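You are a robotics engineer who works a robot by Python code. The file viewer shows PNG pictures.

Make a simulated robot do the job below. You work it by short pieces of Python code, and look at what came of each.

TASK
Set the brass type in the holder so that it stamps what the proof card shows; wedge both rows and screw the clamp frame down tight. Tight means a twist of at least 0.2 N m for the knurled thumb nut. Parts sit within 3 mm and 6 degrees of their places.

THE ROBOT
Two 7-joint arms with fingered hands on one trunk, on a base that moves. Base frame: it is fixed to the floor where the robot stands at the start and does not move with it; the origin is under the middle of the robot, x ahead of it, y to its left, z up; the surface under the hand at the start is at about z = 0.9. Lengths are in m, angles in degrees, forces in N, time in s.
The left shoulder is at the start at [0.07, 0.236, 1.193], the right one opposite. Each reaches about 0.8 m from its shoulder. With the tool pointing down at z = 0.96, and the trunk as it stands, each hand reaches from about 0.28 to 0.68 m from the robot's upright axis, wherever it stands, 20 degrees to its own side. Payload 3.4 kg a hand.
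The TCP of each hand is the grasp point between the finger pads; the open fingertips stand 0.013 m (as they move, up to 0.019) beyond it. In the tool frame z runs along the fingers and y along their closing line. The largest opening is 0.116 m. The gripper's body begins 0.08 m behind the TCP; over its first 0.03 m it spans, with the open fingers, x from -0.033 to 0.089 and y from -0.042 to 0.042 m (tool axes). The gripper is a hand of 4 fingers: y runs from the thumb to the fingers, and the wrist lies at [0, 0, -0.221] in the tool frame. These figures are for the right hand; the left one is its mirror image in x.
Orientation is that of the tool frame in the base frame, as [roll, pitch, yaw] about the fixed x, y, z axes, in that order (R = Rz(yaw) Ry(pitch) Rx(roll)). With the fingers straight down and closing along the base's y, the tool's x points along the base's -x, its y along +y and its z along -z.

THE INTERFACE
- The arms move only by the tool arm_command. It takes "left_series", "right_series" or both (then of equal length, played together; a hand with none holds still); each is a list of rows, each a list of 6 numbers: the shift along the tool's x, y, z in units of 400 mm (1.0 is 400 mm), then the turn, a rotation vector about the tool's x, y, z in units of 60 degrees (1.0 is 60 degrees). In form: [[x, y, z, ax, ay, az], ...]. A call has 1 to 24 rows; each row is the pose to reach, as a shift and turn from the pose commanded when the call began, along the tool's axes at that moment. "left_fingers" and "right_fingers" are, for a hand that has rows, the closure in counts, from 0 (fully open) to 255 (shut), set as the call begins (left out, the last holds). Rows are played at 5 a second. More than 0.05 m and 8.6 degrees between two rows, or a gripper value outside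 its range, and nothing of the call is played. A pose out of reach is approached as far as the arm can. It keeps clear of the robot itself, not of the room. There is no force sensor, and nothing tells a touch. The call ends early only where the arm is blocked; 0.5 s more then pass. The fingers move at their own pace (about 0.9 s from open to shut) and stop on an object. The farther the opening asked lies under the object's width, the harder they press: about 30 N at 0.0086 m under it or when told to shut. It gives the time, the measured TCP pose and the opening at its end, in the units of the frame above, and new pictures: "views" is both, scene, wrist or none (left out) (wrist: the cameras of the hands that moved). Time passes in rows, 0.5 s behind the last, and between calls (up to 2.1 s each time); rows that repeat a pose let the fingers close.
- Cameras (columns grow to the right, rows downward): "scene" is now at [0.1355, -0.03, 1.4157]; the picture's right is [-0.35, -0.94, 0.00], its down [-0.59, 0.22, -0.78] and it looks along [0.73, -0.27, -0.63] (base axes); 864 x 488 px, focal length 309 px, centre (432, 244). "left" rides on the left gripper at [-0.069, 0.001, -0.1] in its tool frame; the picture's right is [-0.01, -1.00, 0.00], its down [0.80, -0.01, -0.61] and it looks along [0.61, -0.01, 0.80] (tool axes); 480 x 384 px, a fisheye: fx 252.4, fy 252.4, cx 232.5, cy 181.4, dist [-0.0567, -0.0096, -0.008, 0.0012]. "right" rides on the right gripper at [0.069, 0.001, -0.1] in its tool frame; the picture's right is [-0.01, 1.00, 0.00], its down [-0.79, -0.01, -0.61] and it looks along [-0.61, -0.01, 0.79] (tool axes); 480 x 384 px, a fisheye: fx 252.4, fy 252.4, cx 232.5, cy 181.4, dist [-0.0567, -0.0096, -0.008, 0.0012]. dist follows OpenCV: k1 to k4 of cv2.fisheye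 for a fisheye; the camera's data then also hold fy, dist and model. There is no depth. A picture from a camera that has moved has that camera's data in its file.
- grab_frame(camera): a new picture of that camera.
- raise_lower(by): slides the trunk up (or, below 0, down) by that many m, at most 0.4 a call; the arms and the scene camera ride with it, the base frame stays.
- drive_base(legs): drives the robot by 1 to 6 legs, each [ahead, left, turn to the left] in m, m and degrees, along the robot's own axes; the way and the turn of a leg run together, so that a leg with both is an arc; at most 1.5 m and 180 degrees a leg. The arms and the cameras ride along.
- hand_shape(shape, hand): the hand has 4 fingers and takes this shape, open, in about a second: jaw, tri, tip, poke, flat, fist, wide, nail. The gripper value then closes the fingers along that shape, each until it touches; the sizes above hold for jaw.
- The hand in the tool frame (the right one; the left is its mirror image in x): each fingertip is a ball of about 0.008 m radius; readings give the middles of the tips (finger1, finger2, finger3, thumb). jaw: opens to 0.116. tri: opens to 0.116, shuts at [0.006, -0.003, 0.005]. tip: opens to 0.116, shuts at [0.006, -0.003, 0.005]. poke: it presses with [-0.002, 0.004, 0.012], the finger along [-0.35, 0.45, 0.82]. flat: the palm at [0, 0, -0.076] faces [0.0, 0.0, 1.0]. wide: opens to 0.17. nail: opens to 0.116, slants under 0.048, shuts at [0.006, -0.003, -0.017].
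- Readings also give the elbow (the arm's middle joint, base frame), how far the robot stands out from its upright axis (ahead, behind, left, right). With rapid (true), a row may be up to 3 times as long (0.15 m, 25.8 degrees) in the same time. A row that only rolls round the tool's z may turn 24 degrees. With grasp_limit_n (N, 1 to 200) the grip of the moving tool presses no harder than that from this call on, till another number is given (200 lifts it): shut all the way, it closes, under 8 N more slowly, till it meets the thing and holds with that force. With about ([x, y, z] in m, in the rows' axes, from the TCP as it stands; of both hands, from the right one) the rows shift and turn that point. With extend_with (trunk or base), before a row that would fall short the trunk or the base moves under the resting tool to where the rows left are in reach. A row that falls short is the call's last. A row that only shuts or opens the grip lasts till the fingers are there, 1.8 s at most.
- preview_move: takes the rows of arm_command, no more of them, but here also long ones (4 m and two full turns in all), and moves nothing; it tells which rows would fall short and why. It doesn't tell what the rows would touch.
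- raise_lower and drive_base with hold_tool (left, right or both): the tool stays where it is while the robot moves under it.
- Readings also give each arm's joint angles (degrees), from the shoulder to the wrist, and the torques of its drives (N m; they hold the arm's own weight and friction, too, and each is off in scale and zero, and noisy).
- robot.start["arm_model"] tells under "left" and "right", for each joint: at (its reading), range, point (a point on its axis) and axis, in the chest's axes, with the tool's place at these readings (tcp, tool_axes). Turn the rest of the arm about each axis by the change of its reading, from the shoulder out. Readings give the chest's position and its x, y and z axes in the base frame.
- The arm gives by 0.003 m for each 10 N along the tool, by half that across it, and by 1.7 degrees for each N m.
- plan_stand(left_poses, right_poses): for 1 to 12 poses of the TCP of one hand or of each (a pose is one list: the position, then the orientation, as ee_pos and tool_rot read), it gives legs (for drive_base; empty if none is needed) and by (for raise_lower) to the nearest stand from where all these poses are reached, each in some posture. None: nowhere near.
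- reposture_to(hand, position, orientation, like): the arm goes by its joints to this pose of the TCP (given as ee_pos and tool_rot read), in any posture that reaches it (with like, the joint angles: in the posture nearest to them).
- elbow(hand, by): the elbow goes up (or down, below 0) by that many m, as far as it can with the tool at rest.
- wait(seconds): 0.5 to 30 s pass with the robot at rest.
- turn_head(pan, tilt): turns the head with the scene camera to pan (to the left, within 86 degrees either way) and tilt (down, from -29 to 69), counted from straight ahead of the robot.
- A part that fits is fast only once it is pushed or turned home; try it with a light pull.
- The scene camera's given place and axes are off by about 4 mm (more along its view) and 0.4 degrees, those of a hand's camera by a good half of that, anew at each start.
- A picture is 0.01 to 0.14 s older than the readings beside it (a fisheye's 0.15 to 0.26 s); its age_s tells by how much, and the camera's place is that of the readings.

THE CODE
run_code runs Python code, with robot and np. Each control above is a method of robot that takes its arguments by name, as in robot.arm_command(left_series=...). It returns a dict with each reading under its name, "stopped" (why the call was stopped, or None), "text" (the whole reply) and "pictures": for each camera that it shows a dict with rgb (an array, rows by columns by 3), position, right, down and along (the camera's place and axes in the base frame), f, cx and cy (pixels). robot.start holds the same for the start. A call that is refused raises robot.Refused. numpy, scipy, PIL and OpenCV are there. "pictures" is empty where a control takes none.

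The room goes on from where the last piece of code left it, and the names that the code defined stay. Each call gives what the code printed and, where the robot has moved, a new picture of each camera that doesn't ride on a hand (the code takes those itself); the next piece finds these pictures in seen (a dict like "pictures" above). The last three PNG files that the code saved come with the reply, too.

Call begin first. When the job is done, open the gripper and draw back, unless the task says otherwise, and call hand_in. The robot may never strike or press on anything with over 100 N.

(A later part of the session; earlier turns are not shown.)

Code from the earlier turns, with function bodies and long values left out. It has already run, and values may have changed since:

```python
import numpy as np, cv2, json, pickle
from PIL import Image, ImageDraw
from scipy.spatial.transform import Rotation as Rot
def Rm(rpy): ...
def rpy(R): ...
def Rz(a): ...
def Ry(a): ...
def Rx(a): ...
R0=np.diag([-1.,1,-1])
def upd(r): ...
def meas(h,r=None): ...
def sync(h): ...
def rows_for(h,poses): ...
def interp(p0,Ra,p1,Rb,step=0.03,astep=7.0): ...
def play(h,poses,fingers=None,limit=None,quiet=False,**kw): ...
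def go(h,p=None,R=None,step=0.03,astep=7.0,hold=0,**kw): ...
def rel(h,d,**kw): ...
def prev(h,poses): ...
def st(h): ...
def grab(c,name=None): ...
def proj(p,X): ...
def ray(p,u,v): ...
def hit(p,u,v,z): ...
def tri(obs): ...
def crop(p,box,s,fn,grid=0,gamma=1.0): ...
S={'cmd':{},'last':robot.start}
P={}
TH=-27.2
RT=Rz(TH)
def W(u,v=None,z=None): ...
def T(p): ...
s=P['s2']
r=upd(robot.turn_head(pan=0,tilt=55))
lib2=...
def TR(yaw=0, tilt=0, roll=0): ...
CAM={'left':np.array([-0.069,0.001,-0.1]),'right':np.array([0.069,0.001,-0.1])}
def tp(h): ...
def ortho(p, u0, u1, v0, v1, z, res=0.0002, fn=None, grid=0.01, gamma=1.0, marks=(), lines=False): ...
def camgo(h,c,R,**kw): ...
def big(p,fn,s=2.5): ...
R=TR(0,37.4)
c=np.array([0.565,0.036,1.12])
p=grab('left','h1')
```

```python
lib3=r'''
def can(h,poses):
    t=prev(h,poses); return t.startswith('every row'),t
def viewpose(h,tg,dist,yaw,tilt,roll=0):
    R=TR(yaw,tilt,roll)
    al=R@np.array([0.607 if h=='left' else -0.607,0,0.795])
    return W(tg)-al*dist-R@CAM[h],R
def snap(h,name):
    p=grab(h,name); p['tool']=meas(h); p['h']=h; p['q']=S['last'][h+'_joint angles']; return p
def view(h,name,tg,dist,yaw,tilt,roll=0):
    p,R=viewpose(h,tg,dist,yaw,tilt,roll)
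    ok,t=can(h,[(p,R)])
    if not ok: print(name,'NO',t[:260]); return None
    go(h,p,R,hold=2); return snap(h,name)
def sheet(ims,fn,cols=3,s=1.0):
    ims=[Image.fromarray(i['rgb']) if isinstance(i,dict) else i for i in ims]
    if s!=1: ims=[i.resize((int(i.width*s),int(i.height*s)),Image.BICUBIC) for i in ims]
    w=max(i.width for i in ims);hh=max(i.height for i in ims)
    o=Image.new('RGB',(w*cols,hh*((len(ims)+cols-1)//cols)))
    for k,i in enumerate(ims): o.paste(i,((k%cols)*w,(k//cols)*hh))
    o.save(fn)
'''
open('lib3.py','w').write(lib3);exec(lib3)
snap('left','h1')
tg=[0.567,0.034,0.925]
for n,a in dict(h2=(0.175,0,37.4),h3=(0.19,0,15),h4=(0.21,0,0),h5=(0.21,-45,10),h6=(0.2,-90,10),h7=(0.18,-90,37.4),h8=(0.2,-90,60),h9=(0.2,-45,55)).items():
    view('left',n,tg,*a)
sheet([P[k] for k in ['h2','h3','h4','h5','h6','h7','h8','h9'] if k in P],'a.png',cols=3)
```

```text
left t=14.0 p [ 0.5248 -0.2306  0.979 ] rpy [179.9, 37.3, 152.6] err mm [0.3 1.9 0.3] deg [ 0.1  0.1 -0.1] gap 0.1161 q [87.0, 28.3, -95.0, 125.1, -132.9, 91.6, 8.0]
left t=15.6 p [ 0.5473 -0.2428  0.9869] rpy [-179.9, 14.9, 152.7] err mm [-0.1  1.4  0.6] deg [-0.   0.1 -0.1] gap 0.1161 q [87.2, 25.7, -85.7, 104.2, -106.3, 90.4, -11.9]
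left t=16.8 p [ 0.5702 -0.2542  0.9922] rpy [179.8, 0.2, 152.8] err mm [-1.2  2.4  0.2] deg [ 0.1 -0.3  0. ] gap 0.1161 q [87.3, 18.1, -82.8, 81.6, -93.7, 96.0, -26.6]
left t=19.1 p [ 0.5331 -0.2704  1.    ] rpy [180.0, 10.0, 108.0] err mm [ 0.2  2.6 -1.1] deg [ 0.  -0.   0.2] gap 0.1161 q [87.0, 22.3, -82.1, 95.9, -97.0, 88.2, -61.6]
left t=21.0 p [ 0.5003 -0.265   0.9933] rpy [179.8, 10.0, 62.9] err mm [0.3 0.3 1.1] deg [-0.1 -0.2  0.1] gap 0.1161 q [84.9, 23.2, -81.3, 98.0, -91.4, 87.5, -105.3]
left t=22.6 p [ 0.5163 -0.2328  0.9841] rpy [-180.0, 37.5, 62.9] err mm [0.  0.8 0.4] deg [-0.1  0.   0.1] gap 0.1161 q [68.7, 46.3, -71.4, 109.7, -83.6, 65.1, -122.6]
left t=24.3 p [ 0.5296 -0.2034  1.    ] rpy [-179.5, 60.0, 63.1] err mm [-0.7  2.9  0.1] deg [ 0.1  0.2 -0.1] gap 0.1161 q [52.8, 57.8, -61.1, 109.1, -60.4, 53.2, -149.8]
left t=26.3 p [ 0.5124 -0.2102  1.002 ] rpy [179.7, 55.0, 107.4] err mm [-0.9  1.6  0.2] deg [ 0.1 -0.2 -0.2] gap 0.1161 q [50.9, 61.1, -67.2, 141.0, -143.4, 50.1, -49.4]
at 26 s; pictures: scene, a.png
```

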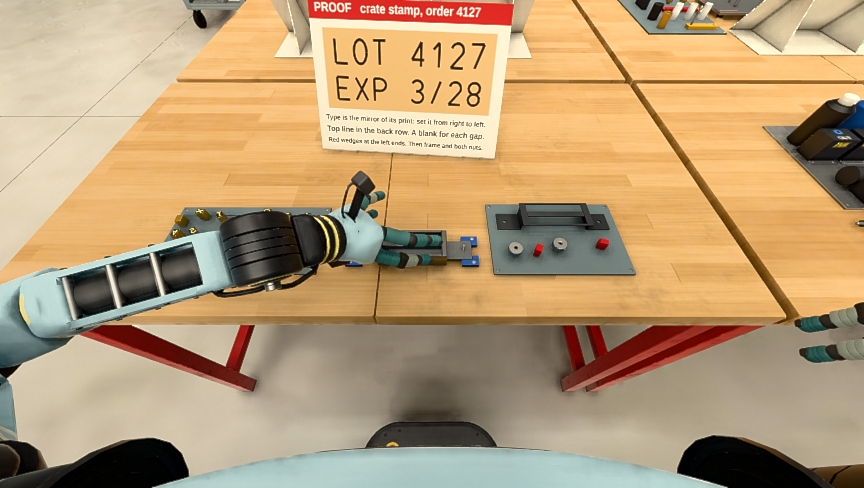

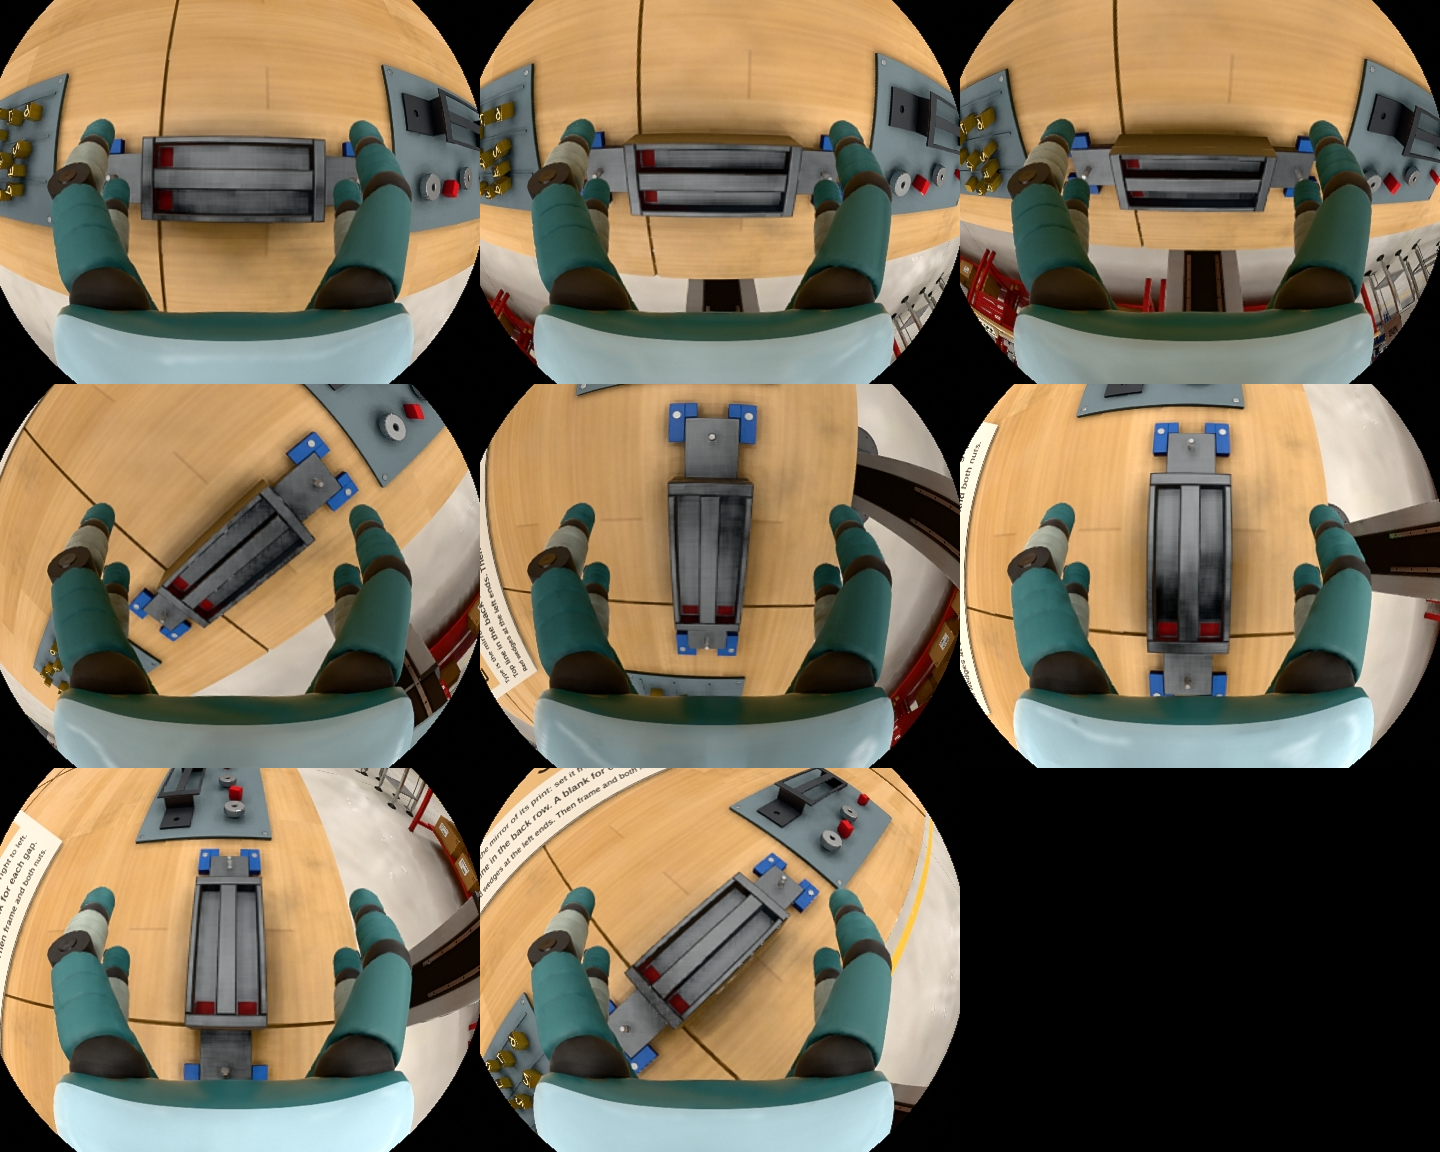

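```python
go('left',W(0.57,0.12,1.03),TR(0,37.4))
k=0
for u,vs in [(0.575,[0.27,0.36,0.45]),(0.64,[0.45,0.36,0.27])]:
    for v in vs:
        k+=1
        view('left','t%d'%k,[u,v,0.925],0.175,0,37.4)
sheet([P['t%d'%k] for k in range(1,7) if 't%d'%k in P],'a.png',cols=3)
ortho(P['t2'],0.52,0.69,0.22,0.52,0.925,fn='b.png',res=0.00022)
```

```text
left t=28.5 p [ 0.5592 -0.1513  1.0301] rpy [179.6, 37.4, 152.6] err mm [-2.6  2.5  0.1] deg [ 0.3 -0.1  0. ] gap 0.1161 q [64.2, 44.2, -63.1, 136.9, -135.5, 103.5, -13.7]
left t=30.3 p [ 0.6384 -0.0248  0.9788] rpy [179.6, 37.4, 152.6] err mm [-1.1  1.4  0.1] deg [ 0.3 -0.1  0. ] gap 0.1161 q [50.4, 82.7, -58.3, 139.2, -131.5, 68.8, -27.9]
left t=31.7 p [0.6799 0.0558 0.9788] rpy [179.6, 37.4, 152.6] err mm [-0.8  2.   0.1] deg [ 0.3 -0.1  0. ] gap 0.1161 q [48.1, 99.8, -58.8, 133.1, -120.3, 49.8, -41.5]
left t=33.7 p [0.7202 0.1356 0.9784] rpy [179.6, 37.4, 152.6] err mm [-1.6  1.7 -0.3] deg [ 0.3 -0.1  0. ] gap 0.1161 q [46.2, 108.1, -61.0, 121.6, -103.1, 37.3, -63.3]
left t=35.8 p [0.7795 0.1065 0.9796] rpy [179.6, 37.4, 152.6] err mm [-0.1  2.3  0.9] deg [ 0.3 -0.1  0. ] gap 0.1161 q [46.4, 92.3, -54.1, 108.5, -105.3, 47.0, -66.6]
left t=37.1 p [0.7376 0.0265 0.9801] rpy [179.6, 37.4, 152.6] err mm [-0.9  2.4  1.4] deg [ 0.3 -0.1  0. ] gap 0.1161 q [47.0, 84.4, -52.2, 119.4, -119.9, 57.5, -48.5]
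left t=38.4 p [ 0.6979 -0.054   0.9802] rpy [179.5, 37.4, 152.6] err mm [0.5 1.9 1.5] deg [ 0.4 -0.2  0.1] gap 0.1161 q [51.9, 70.1, -56.7, 124.0, -131.6, 71.1, -36.0]
at 38 s; pictures: scene, a.png, b.png
```

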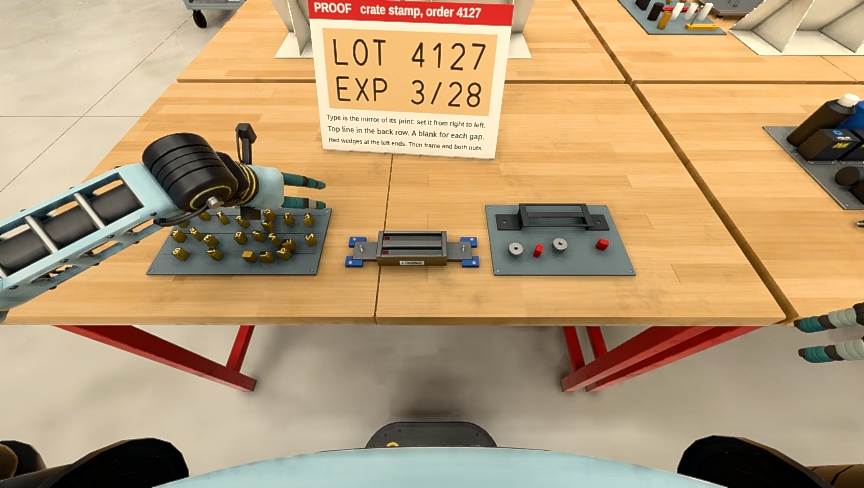

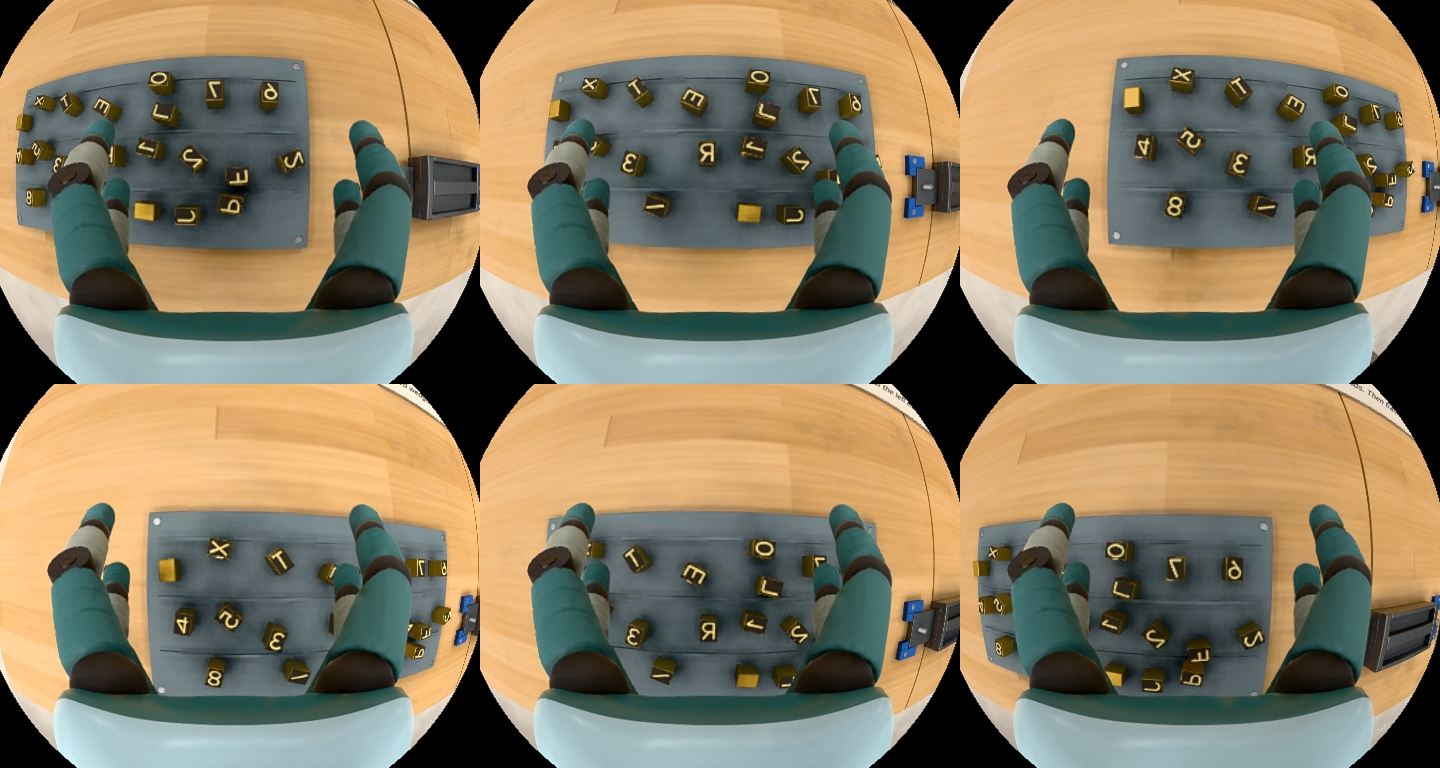

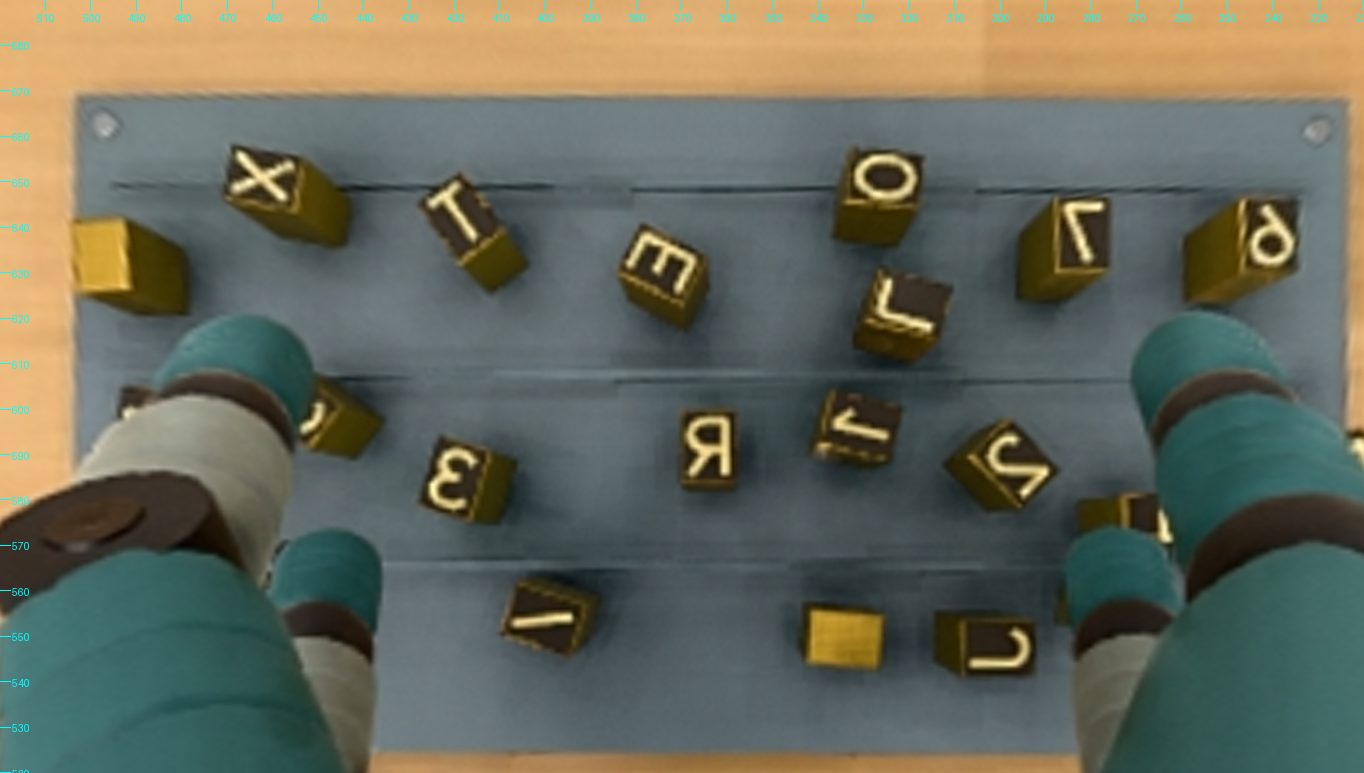

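```python
print(T(S['last']['left_elbow']))
tg=[0.60,0.31,0.925]
for n,a in dict(t7=(0.2,0,10),t8=(0.2,45,10),t9=(0.2,90,5),t10=(0.2,135,0),t11=(0.25,45,25),t12=(0.2,-45,20),t13=(0.2,-90,15)).items():
    view('left',n,tg,*a); print(T(S['last']['left_elbow']))
sheet([P['t%d'%k] for k in range(7,14) if 't%d'%k in P],'a.png',cols=3)
```

```text
[0.2938 0.4813 1.1365]
left t=39.9 p [ 0.7115 -0.0165  0.9921] rpy [179.9, 9.9, 152.7] err mm [-0.2  1.8 -0.1] deg [ 0.1  0.  -0.1] gap 0.1161 q [64.0, 59.4, -54.8, 99.9, -106.8, 95.9, -55.8]
[0.3437 0.4603 1.1429]
left t=41.8 p [0.7143 0.0147 0.9933] rpy [179.8, 10.0, -162.3] err mm [-0.7  1.5  1.1] deg [ 0.2  0.1 -0.1] gap 0.1161 q [63.1, 59.4, -53.7, 99.8, -111.4, 102.6, -12.5]
[0.3413 0.4609 1.14  ]
left t=43.7 p [0.6964 0.0437 0.9883] rpy [-180.0, 5.2, -117.2] err mm [-1.3  0.8 -0. ] deg [ 0.2 -0.1 -0. ] gap 0.1161 q [59.3, 61.7, -49.3, 99.0, -106.9, 107.3, 29.6]
[0.3307 0.465  1.1408]
left t=45.6 p [0.659  0.0527 0.9845] rpy [-180.0, 0.2, -72.4] err mm [-1.3  1.   0.5] deg [ 0.2  0.1 -0.2] gap 0.1161 q [51.5, 69.2, -43.5, 107.8, -99.5, 103.2, 77.2]
[0.2959 0.4826 1.1409]
left t=48.9 p [0.7074 0.0117 1.0498] rpy [179.6, 25.2, -162.2] err mm [0.1 1.  0.3] deg [ 0.4 -0.1  0.2] gap 0.1161 q [71.4, 61.7, -58.5, 112.4, -118.9, 107.0, -4.8]
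[0.3399 0.4625 1.1637]
left t=52.0 p [ 0.6837 -0.0243  0.9989] rpy [179.9, 20.0, 107.7] err mm [0.4 2.2 0.5] deg [ 0.  -0.1 -0.1] gap 0.1161 q [62.6, 71.3, -57.1, 107.7, -92.3, 79.4, -101.4]
[0.2984 0.4854 1.1655]
left t=54.3 p [ 0.6572 -0.0273  0.997 ] rpy [179.9, 14.9, 62.8] err mm [-1.1  2.2  1.4] deg [ 0.  -0.1  0. ] gap 0.1161 q [65.3, 63.6, -57.5, 99.8, -86.5, 93.2, -146.0]
[0.3287 0.4692 1.1539]
at 54 s; pictures: scene, a.png
```

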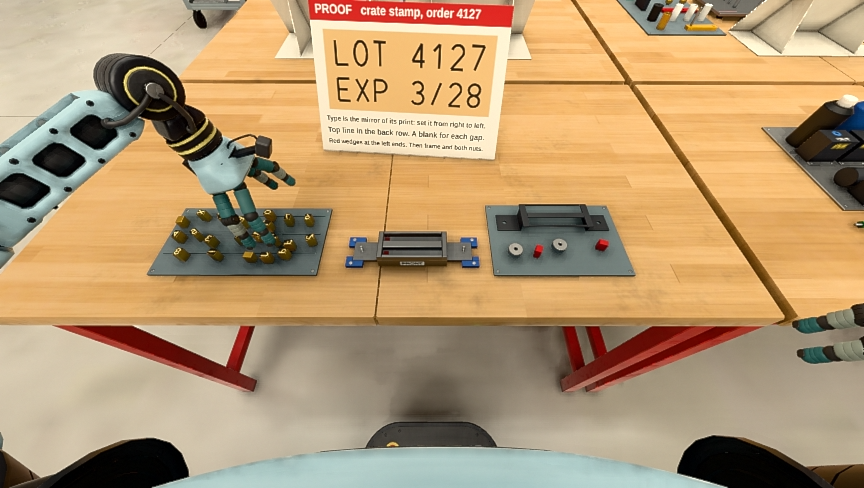

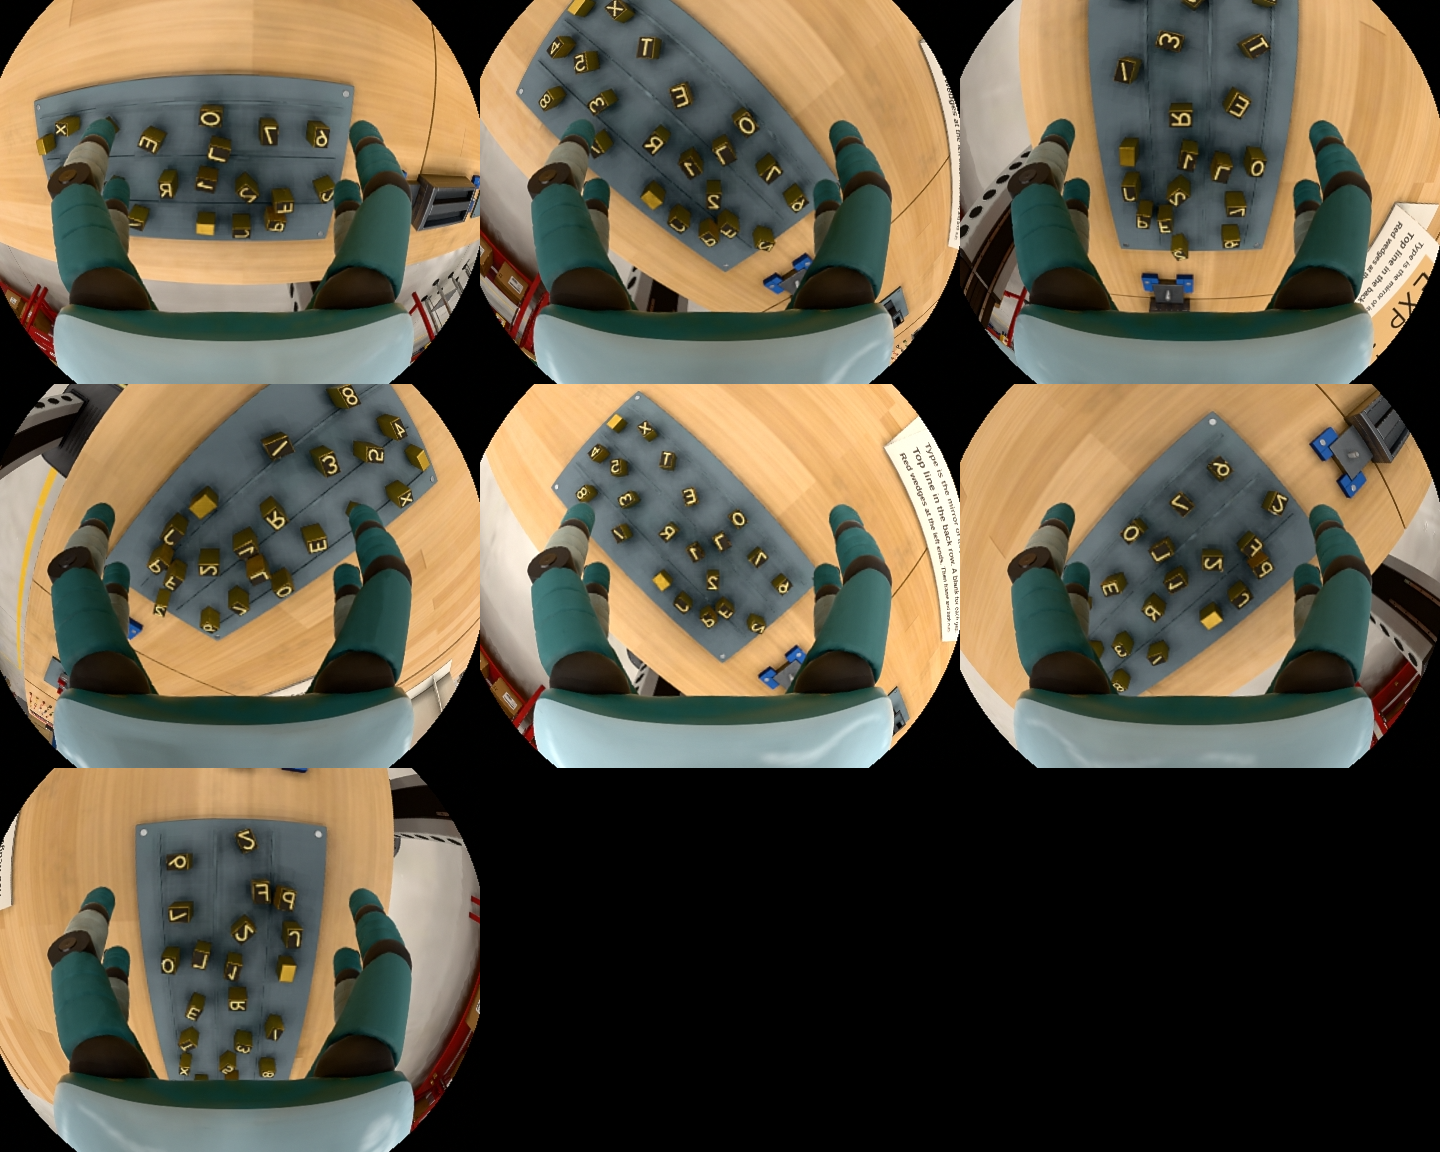

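```python
ortho(P['t1'],0.53,0.67,0.215,0.375,0.925,fn='a.png',res=0.00014)
ortho(P['t3'],0.53,0.67,0.365,0.525,0.925,fn='b.png',res=0.00014)
```

```text
at 54 s; pictures: a.png, b.png
```

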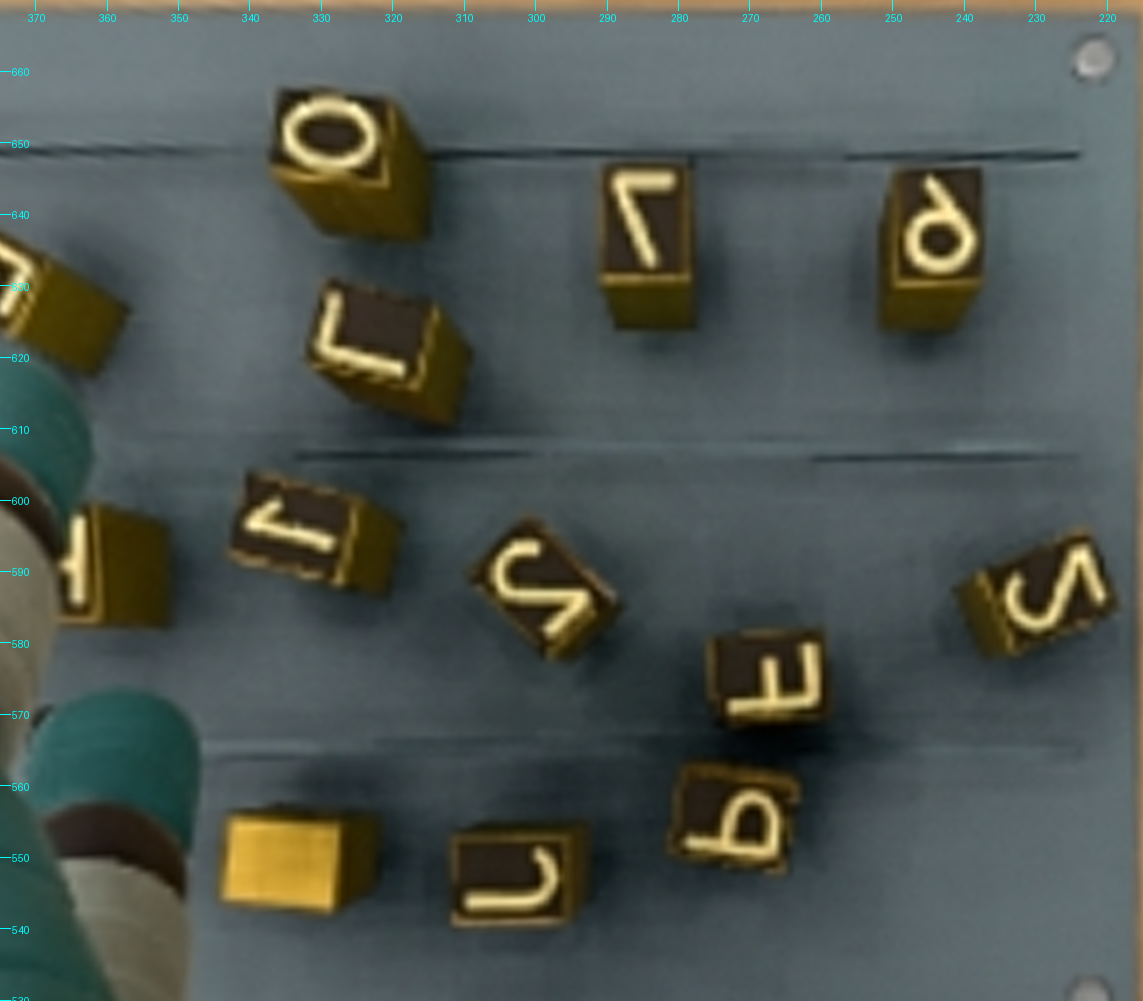

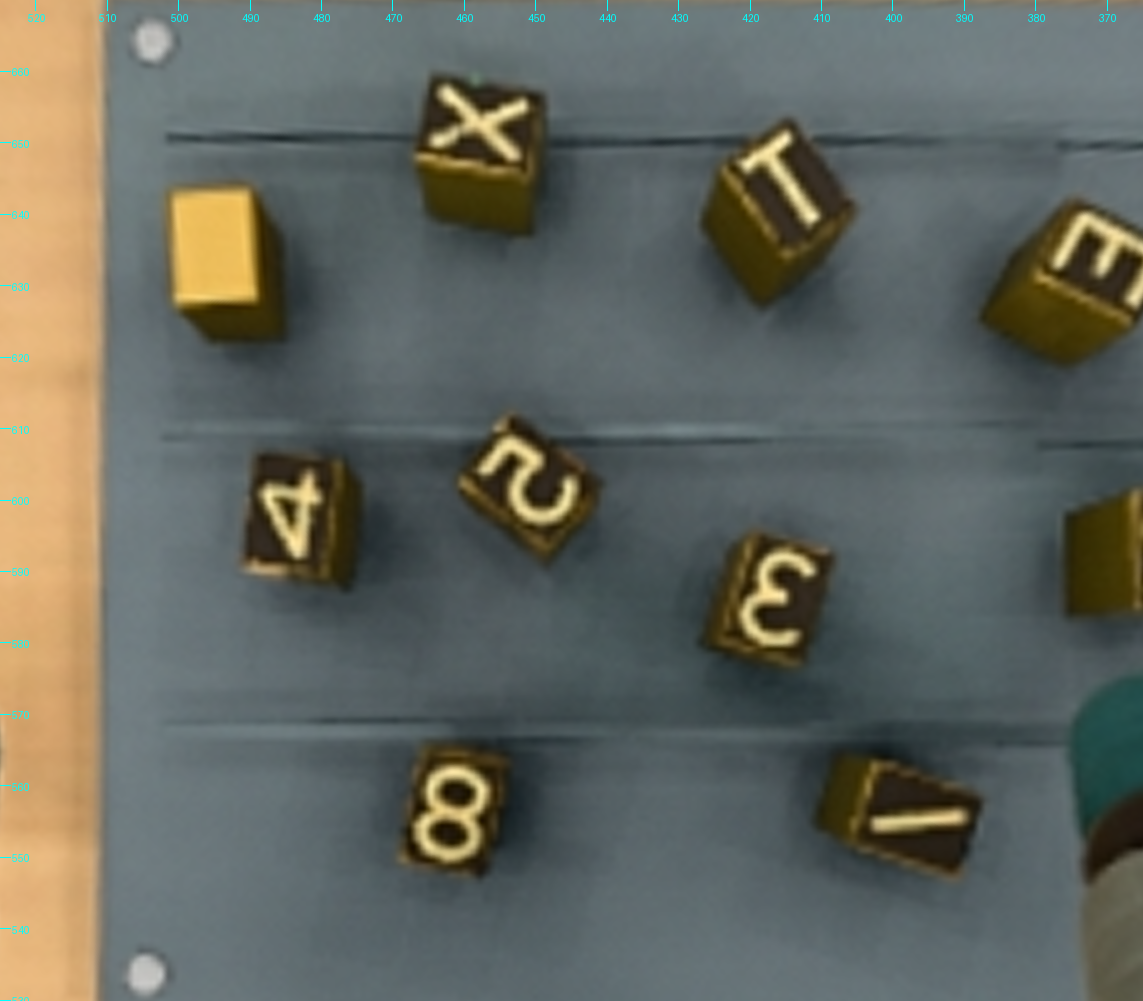

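```python
lib4=r'''
from scipy.optimize import least_squares
def patch(p,u,v,z,half=0.012,res=0.0002,ang=0,gray=True,ret_uv=False):
    n=int(round(half/res)); a=np.arange(n,-n-1,-1)*res
    A,B=np.meshgrid(a,a,indexing='ij')
    c,s=np.cos(np.radians(ang)),np.sin(np.radians(ang))
    U=u+c*A-s*B;V=v+s*A+c*B
    X=np.stack([U.ravel(),V.ravel(),np.full(U.size,z)],1)@RT.T
    uv=proj(p,X).reshape(U.shape+(2,)).astype(np.float32)
    im=cv2.remap(p['rgb'],uv[...,0],uv[...,1],cv2.INTER_CUBIC)
    if gray: im=im.astype(np.float32)@np.array([.5,.4,.1],np.float32)
    return (im,uv) if ret_uv else im
def subpix(m):
    i,j=np.unravel_index(np.argmax(m),m.shape)
    if i==0 or j==0 or i==m.shape[0]-1 or j==m.shape[1]-1: return None
    di=.5*(m[i-1,j]-m[i+1,j])/(m[i-1,j]-2*m[i,j]+m[i+1,j]);dj=.5*(m[i,j-1]-m[i,j+1])/(m[i,j-1]-2*m[i,j]+m[i,j+1])
    return i+di,j+dj,m[i,j]
def match(tm,p,u,v,z,half,search=0.006,res=0.0002):
    im=patch(p,u,v,z,half+search,res)
    m=cv2.matchTemplate(im,tm,cv2.TM_CCOEFF_NORMED)
    r=subpix(m)
    if r is None: return None
    c=(m.shape[0]-1)/2
    return u-(r[0]-c)*res,v-(r[1]-c)*res,r[2]
def camR(p): 
    M=np.stack([p['right'],p['down'],p['along']],1); U,_,Vt=np.linalg.svd(M); return U@Vt
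def adj(p,he,dv=None):
    # he: camera-frame shift(3) and rotvec(3); dv: world shift + rotvec
    Rc=camR(p);q=dict(p)
    pos=p['position']+Rc@he[:3];R=Rc@Rot.from_rotvec(he[3:6]).as_matrix()
    if dv is not None: pos=pos+dv[:3];R=Rot.from_rotvec(dv[3:]).as_matrix()@R
    q['position']=pos;q['right'],q['down'],q['along']=R.T
    return q
'''
open('lib4.py','w').write(lib4);exec(lib4)
PC={'O':(651.5,329),'7':(639,284.5),'6':(638.5,243.5),'L':(623.5,322.5),'1':(596,334),'2a':(587.5,299.5),'2b':(588,227),'F':(575,266.5),'P':(555.5,272),'J':(547,304),'b1':(549,335.5),'R':(591,364),'E':(633,374.5),'T':(644.5,415),'X':(652.5,457.5),'b2':(635.5,495),'4':(598,484),'5':(601.5,451),'3':(586,416),'8':(556.5,461.5),'/':(555.5,396.5)}
PC={k:np.array([a/1000,b/1000,0.925]) for k,(a,b) in PC.items()}
tv=['t%d'%k for k in range(1,14)]
def getobs(PC,PP,tv,search=0.006,thr=0.8):
    obs=[]
    for k,X in PC.items():
        if k[0]=='b' : continue
        best=min(tv[:6],key=lambda n:np.linalg.norm(proj(PP[n],W(X))[0]-[232,165]))
        tm=patch(PP[best],*X,half=0.0075)
        for n in tv:
            uv=proj(PP[n],W(X))[0]
            if not(20<uv[0]<460 and 15<uv[1]<300): continue
            m=match(tm,PP[n],*X,0.0075,search)
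            if m and m[2]>thr: obs.append((k,n,proj(PP[n],W(m[0],m[1],X[2]))[0],m[2]))
    return obs
obs=getobs(PC,P,tv,thr=0.75);print(len(obs))
def BA(obs,PC,P,he0=np.zeros(6),sp=0.0005,sr=0.1,spx=0.25,fixhe=False):
    ks=sorted({o[0] for o in obs});vs=sorted({o[1] for o in obs})
    byv={n:([ks.index(o[0]) for o in obs if o[1]==n],np.array([o[2] for o in obs if o[1]==n])) for n in vs}
    x0=np.concatenate([he0,np.zeros(6*len(vs))]+[W(PC[k]) for k in ks])
    def f(x,raw=False):
        he=x[:6];dv=x[6:6+6*len(vs)].reshape(-1,6);X=x[6+6*len(vs):].reshape(-1,3)
        r=[(proj(adj(P[n],he,dv[i]),X[byv[n][0]])-byv[n][1]).ravel() for i,n in enumerate(vs)]
        r=np.concatenate(r)
        if raw: return r
        e=r/spx; e=np.sign(e)*np.sqrt(2*4*(np.sqrt(1+e*e/4)-1)+1e-18)
        k=1e-3 if fixhe else 1
        return np.concatenate([e,(dv[:,:3]/sp).ravel(),(dv[:,3:]/np.radians(sr)).ravel(),(he[:3]-he0[:3]*fixhe)/(0.003*k),(he[3:]-he0[3:]*fixhe)/(np.radians(0.3)*k)])
    s=least_squares(f,x0,x_scale=0.001);x=s.x
    C=np.linalg.inv(s.jac.T@s.jac)
    r=f(x,True);print('rms px',np.sqrt(np.mean(r**2)),'med',np.median(abs(r)))
    print('he mm',x[:3]*1e3,'deg',np.degrees(x[3:6]),'sd',np.sqrt(np.diag(C))[:3]*1e3,np.degrees(np.sqrt(np.diag(C))[3:6]))
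    dv=dict(zip(vs,x[6:6+6*len(vs)].reshape(-1,6)));X={k:T(q) for k,q in zip(ks,x[6+6*len(vs):].reshape(-1,3))}
    return x[:6],dv,X
he,dv,X=BA(obs,PC,P)
for n in dv: print(n,np.round(dv[n][:3]*1e3,2),np.round(np.degrees(dv[n][3:]),2))
for k in X: print(k,X[k]*1e3)
```

```text
176
rms px 0.08054508455367095 med 0.050935955010515954
he mm [0.938  0.3286 2.1671] deg [-0.1349 -0.1251  0.3045] sd [0.3002 0.3773 0.8932] [0.0677 0.0718 0.1217]
t1 [-0.4  -0.62 -0.4 ] [-0.08  0.06 -0.05]
t10 [-0.29 -0.34  0.34] [ 0.07 -0.04 -0.31]
t11 [-0.12  0.24 -0.5 ] [0.01 0.02 0.35]
t12 [0.15 0.3  0.41] [ 0.04 -0.03  0.23]
t13 [-0.39  0.13  0.44] [0.07 0.05 0.12]
t2 [-0.07 -0.48  0.41] [-0.07  0.01 -0.03]
t3 [-0.24  0.98  0.73] [0.04 0.05 0.14]
t4 [ 0.09 -0.51  0.11] [-0.07  0.01  0.03]
t5 [ 0.37  0.17 -0.36] [ 0.02 -0.05  0.07]
t6 [0.43 1.06 0.45] [ 0.12 -0.02  0.04]
t7 [ 0.07 -0.72 -0.47] [-0.07 -0.05  0.04]
t8 [-0.29  0.22 -0.42] [-0.05  0.02 -0.37]
t9 [ 0.68 -0.44 -0.74] [-0.04 -0.1  -0.24]
/ [555.6466 394.3062 928.3878]
1 [594.6558 333.4289 928.4487]
2a [586.2822 296.7547 928.4419]
2b [586.2472 226.8901 928.4544]
3 [583.9535 417.2526 928.5028]
4 [595.7152 483.2125 928.4656]
5 [599.0599 451.1101 928.4811]
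6 [637.4758 245.2078 928.3283]
7 [638.178  284.9435 928.3551]
8 [555.3868 461.4319 928.624 ]
E [632.7684 373.9231 928.3186]
F [574.0517 265.0467 928.5002]
J [547.2121 301.4378 928.6252]
L [623.4469 323.667  928.2853]
O [650.5208 329.9483 928.2118]
P [555.2689 270.4332 928.6205]
R [589.9232 362.5406 928.3645]
T [643.7795 414.9488 928.297 ]
X [651.796  456.0633 928.2664]
at 54 s; pictures: none, as the robot has not moved
```

```python
HE={'left':he.copy()}
A={n:adj(P[n],he,dv[n]) for n in dv}
for n in P:
    if n[0]=='h': A[n]=adj(P[n],he)
PX=X
crop(P['h2'],(110,115,360,245),5.5,'a.png',grid=10,gamma=0.7)
crop(P['h4'],(110,115,360,245),5.5,'b.png',grid=10,gamma=0.7)
crop(P['h9'],(110,70,360,310),4.5,'c.png',grid=10,gamma=0.7)
```

```text
at 54 s; pictures: a.png, b.png, c.png
```

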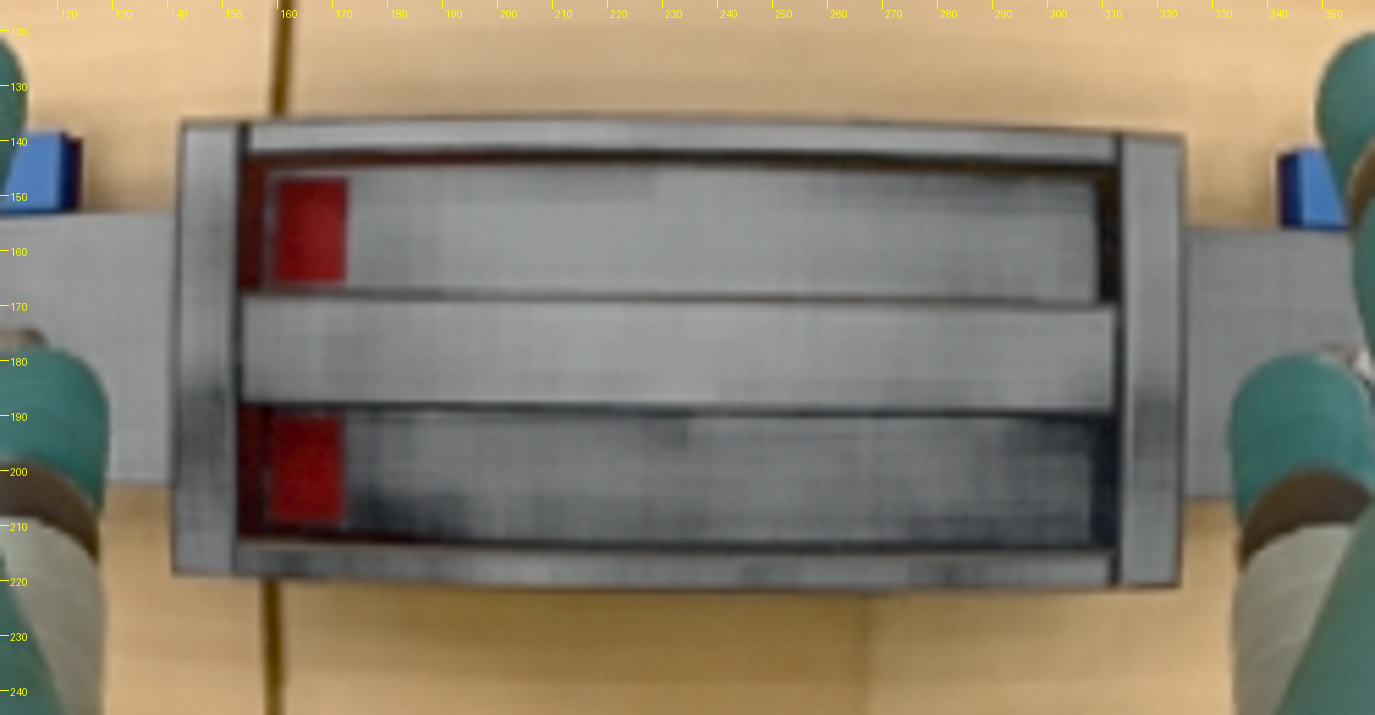

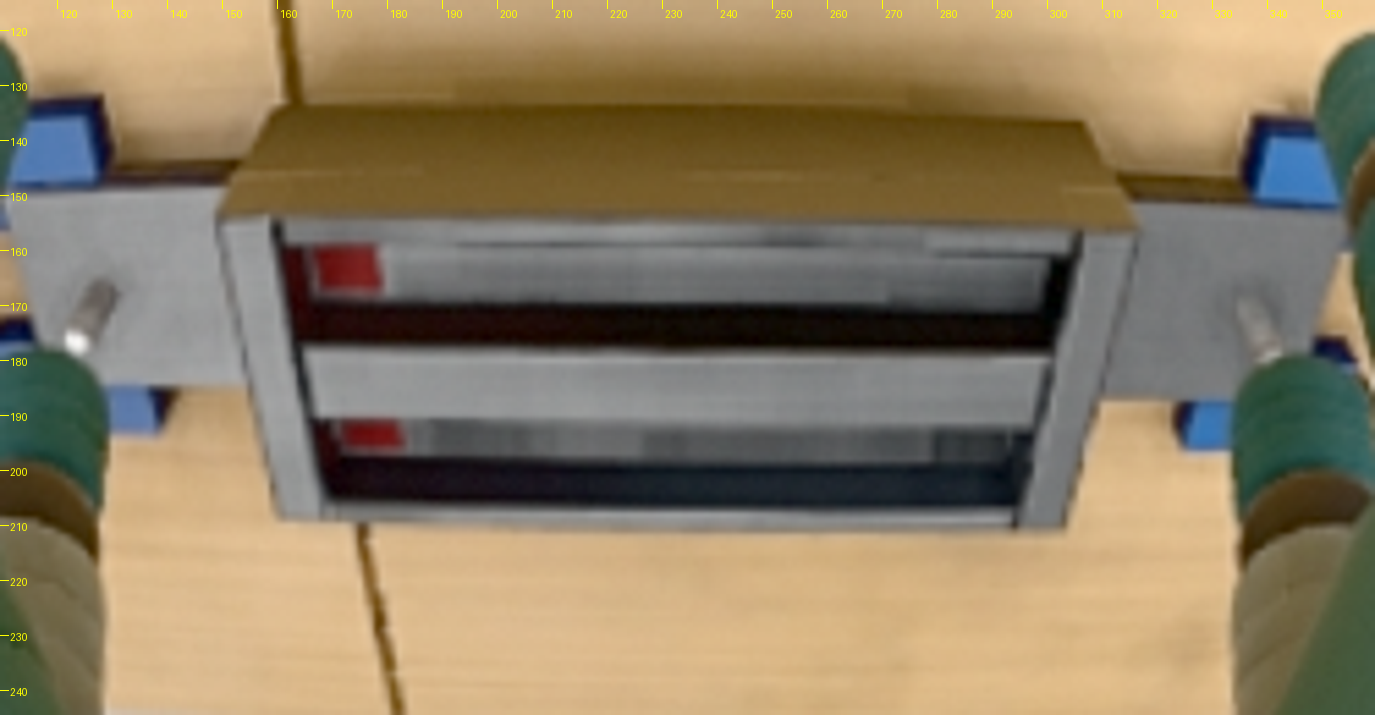

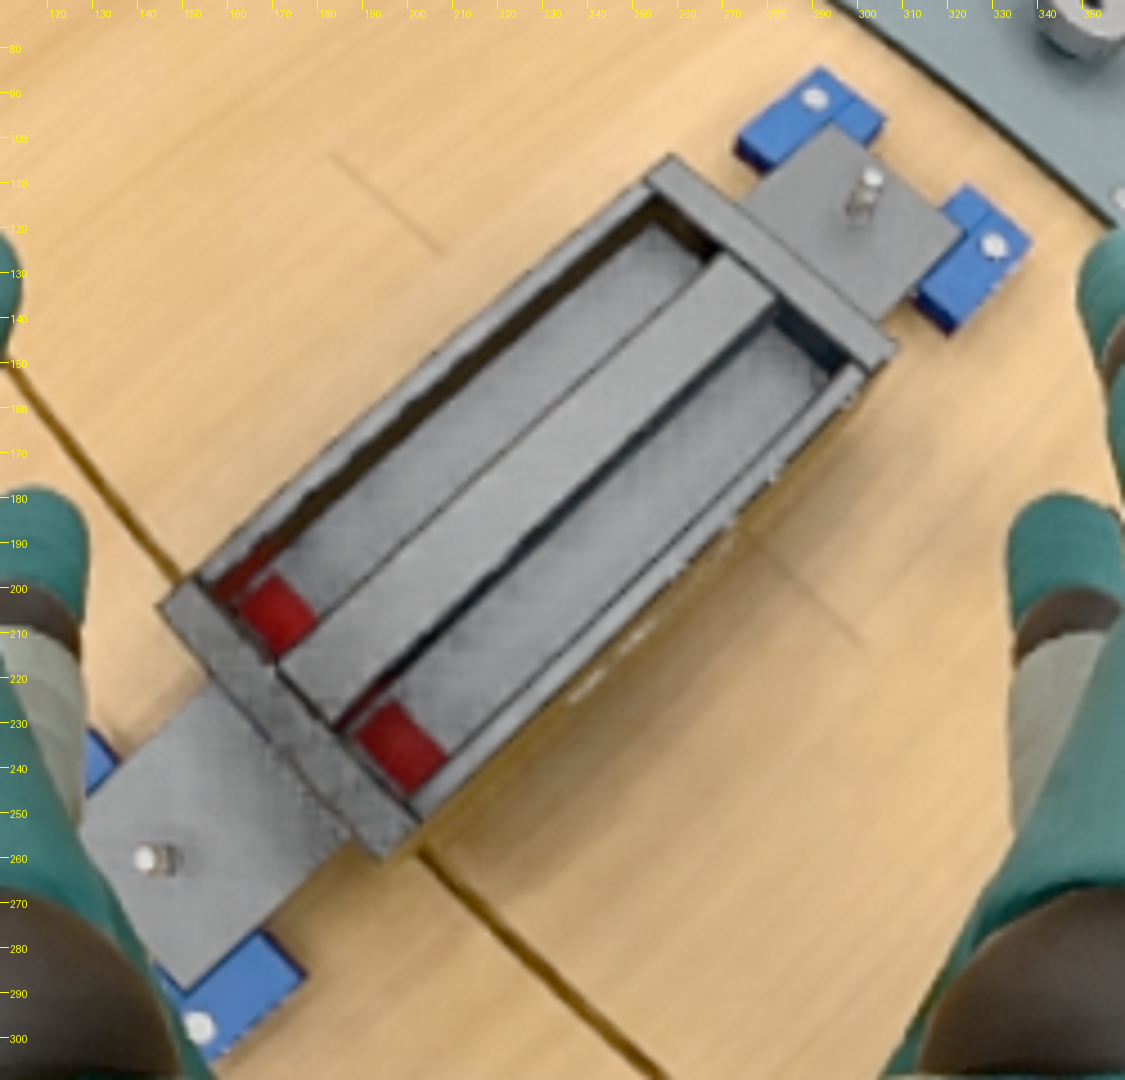

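```python
def cp(n,X,Y):
    x0,y0,s={'h2':(110,115,5.5),'h4':(110,115,5.5),'h9':(110,70,4.5)}[n]
    return (A[n],x0+X/s-.5,y0+Y/s-.5)
pts={'BL':[('h2',180,120),('h4',218,216),('h9',157,607)],'BR':[('h2',1186,134),('h4',1139,231),('h9',671,154)],
'FL':[('h2',171,574),('h4',277,519),('h9',383,861)],'FR':[('h2',1181,586),('h4',1066,528),('h9',899,347)],
'dBL':[('h2',244,294),('h4',303,349),('h9',279,665)],'dBR':[('h2',1114,306),('h4',1050,355),('h9',724,251)],
'dFL':[('h2',243,402),('h4',314,417),('h9',335,722)],'dFR':[('h2',1113,411),('h4',1034,425),('h9',775,298)],
'redB_fr':[('h2',346,282),('h4',382,292),('h9',316,620)],'redF_fr':[('h2',345,520),('h4',403,447),('h9',447,762)],
'studLtop':[('h4',76,342),('h9',146,859)],'studLbase':[('h4',103,290),('h9',168,858)],'studRbase':[('h4',1250,305),('h9',860,212)],
'botBL':[('h4',277,108),('h4',277,108)]}
for k,o in pts.items():
    if k=='botBL': print(T(hit(*cp(*o[0]),0.9))*1e3); continue
    Xp,e=tri([cp(*a) for a in o]); print(k,T(Xp)*1e3,e)
```

```text
BL [595.5124  96.5006 932.8304] [array([ 0. , -0.5]), array([0.7, 0.2]), array([-0.4,  0.6])]
BR [594.1353 -30.2595 933.2998] [array([-1. , -0.8]), array([1.1, 0.5]), array([0.2, 0.5])]
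FL [538.0818  97.4393 932.4925] [array([ 0.1, -0.7]), array([1.3, 0.4]), array([-1.1,  1.2])]
FR [537.0663 -30.0756 932.6092] [array([-0.7, -1.1]), array([0.9, 0.6]), array([0.1, 0.8])]
dBL [573.0827  87.1692 933.0586] [array([-0.4, -0.3]), array([1. , 0.1]), array([-0.5,  0.5])]
dBR [572.4358 -20.5328 933.1599] [array([-0. , -1.2]), array([0.8, 0.6]), array([-0. ,  1.1])]
dFL [559.8506  87.2677 932.6009] [array([-0.2, -0.5]), array([1.5, 0.3]), array([-1.1,  0.9])]
dFR [559.4435 -20.1916 933.234 ] [array([-0.3, -1.2]), array([0.7, 0.5]), array([0.2, 0.9])]
redB_fr [576.1026  76.9043 923.2187] [array([-1.1, -1.8]), array([0.8, 0.3]), array([1.1, 0.8])]
redF_fr [543.8848  77.7785 920.2126] [array([-1. , -0.2]), array([ 0.9, -0. ]), array([0. , 0.2])]
studLtop [567.4857 129.5419 923.7104] [array([0.7, 0. ]), array([-0.7,  0.3])]
studLbase [568.0411 129.723  909.762 ] [array([0.5, 0. ]), array([-0.5,  0.2])]
studRbase [565.9528 -63.1423 909.466 ] [array([0.7, 0.3]), array([-0.5,  0.5])]
[595.6923  96.935  900.    ]
at 54 s; pictures: none, as the robot has not moved
```

```python
go('left',W(0.56,0.33,1.05),TR(0,0))
print(tp('right'),S['last']['right_joint angles'])
# right hand: camera on the far side needs a yaw of 180 relative to R0
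for yaw in [0,-45,-90,-135,180,135,90]:
    p,R=viewpose('right',[0.6,-0.24,0.915],0.22,yaw,-20)
    print(yaw,T(p),prev('right',[(p,R)])[:200].split('\n')[0])
```

```text
left t=57.4 p [0.648  0.0393 1.0501] rpy [-179.9, 0.0, 152.6] err mm [-0.9  1.8  0.1] deg [-0.1  0.  -0.2] gap 0.1161 q [71.2, 69.4, -55.2, 108.4, -90.9, 108.2, -53.1]
[ 0.318  -0.482   1.0602] [86.8, 133.9, -70.9, 132.1, -76.9, 100.7, 117.0]
0 [ 0.565  -0.241   1.0075] every row is in reach
-45 [ 0.5745 -0.2159  1.0075] every row is in reach
-90 [ 0.599  -0.205   1.0075] right hand would fall short: row 1 (row 1: joint 2, 7 at its end (1 is at the shoulder); short by 0.076 m and 12.0 degrees; another posture of the arm reaches the last pose; with extend_with the robot
-135 [ 0.6241 -0.2145  1.0075] right hand would fall short: row 1 (row 1: joint 2, 7 at its end (1 is at the shoulder); short by 0.187 m and 50.0 degrees; another posture of the arm reaches the last pose; with extend_with the robot
180 [ 0.635  -0.239   1.0075] right hand would fall short: row 1 (row 1: joint 2, 7 at its end (1 is at the shoulder); short by 0.239 m and 91.0 degrees; another posture of the arm reaches the last pose; with extend_with the robot
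135 [ 0.6255 -0.2641  1.0075] every row is in reach
90 [ 0.601  -0.275   1.0075] every row is in reach
at 57 s; pictures: scene
```

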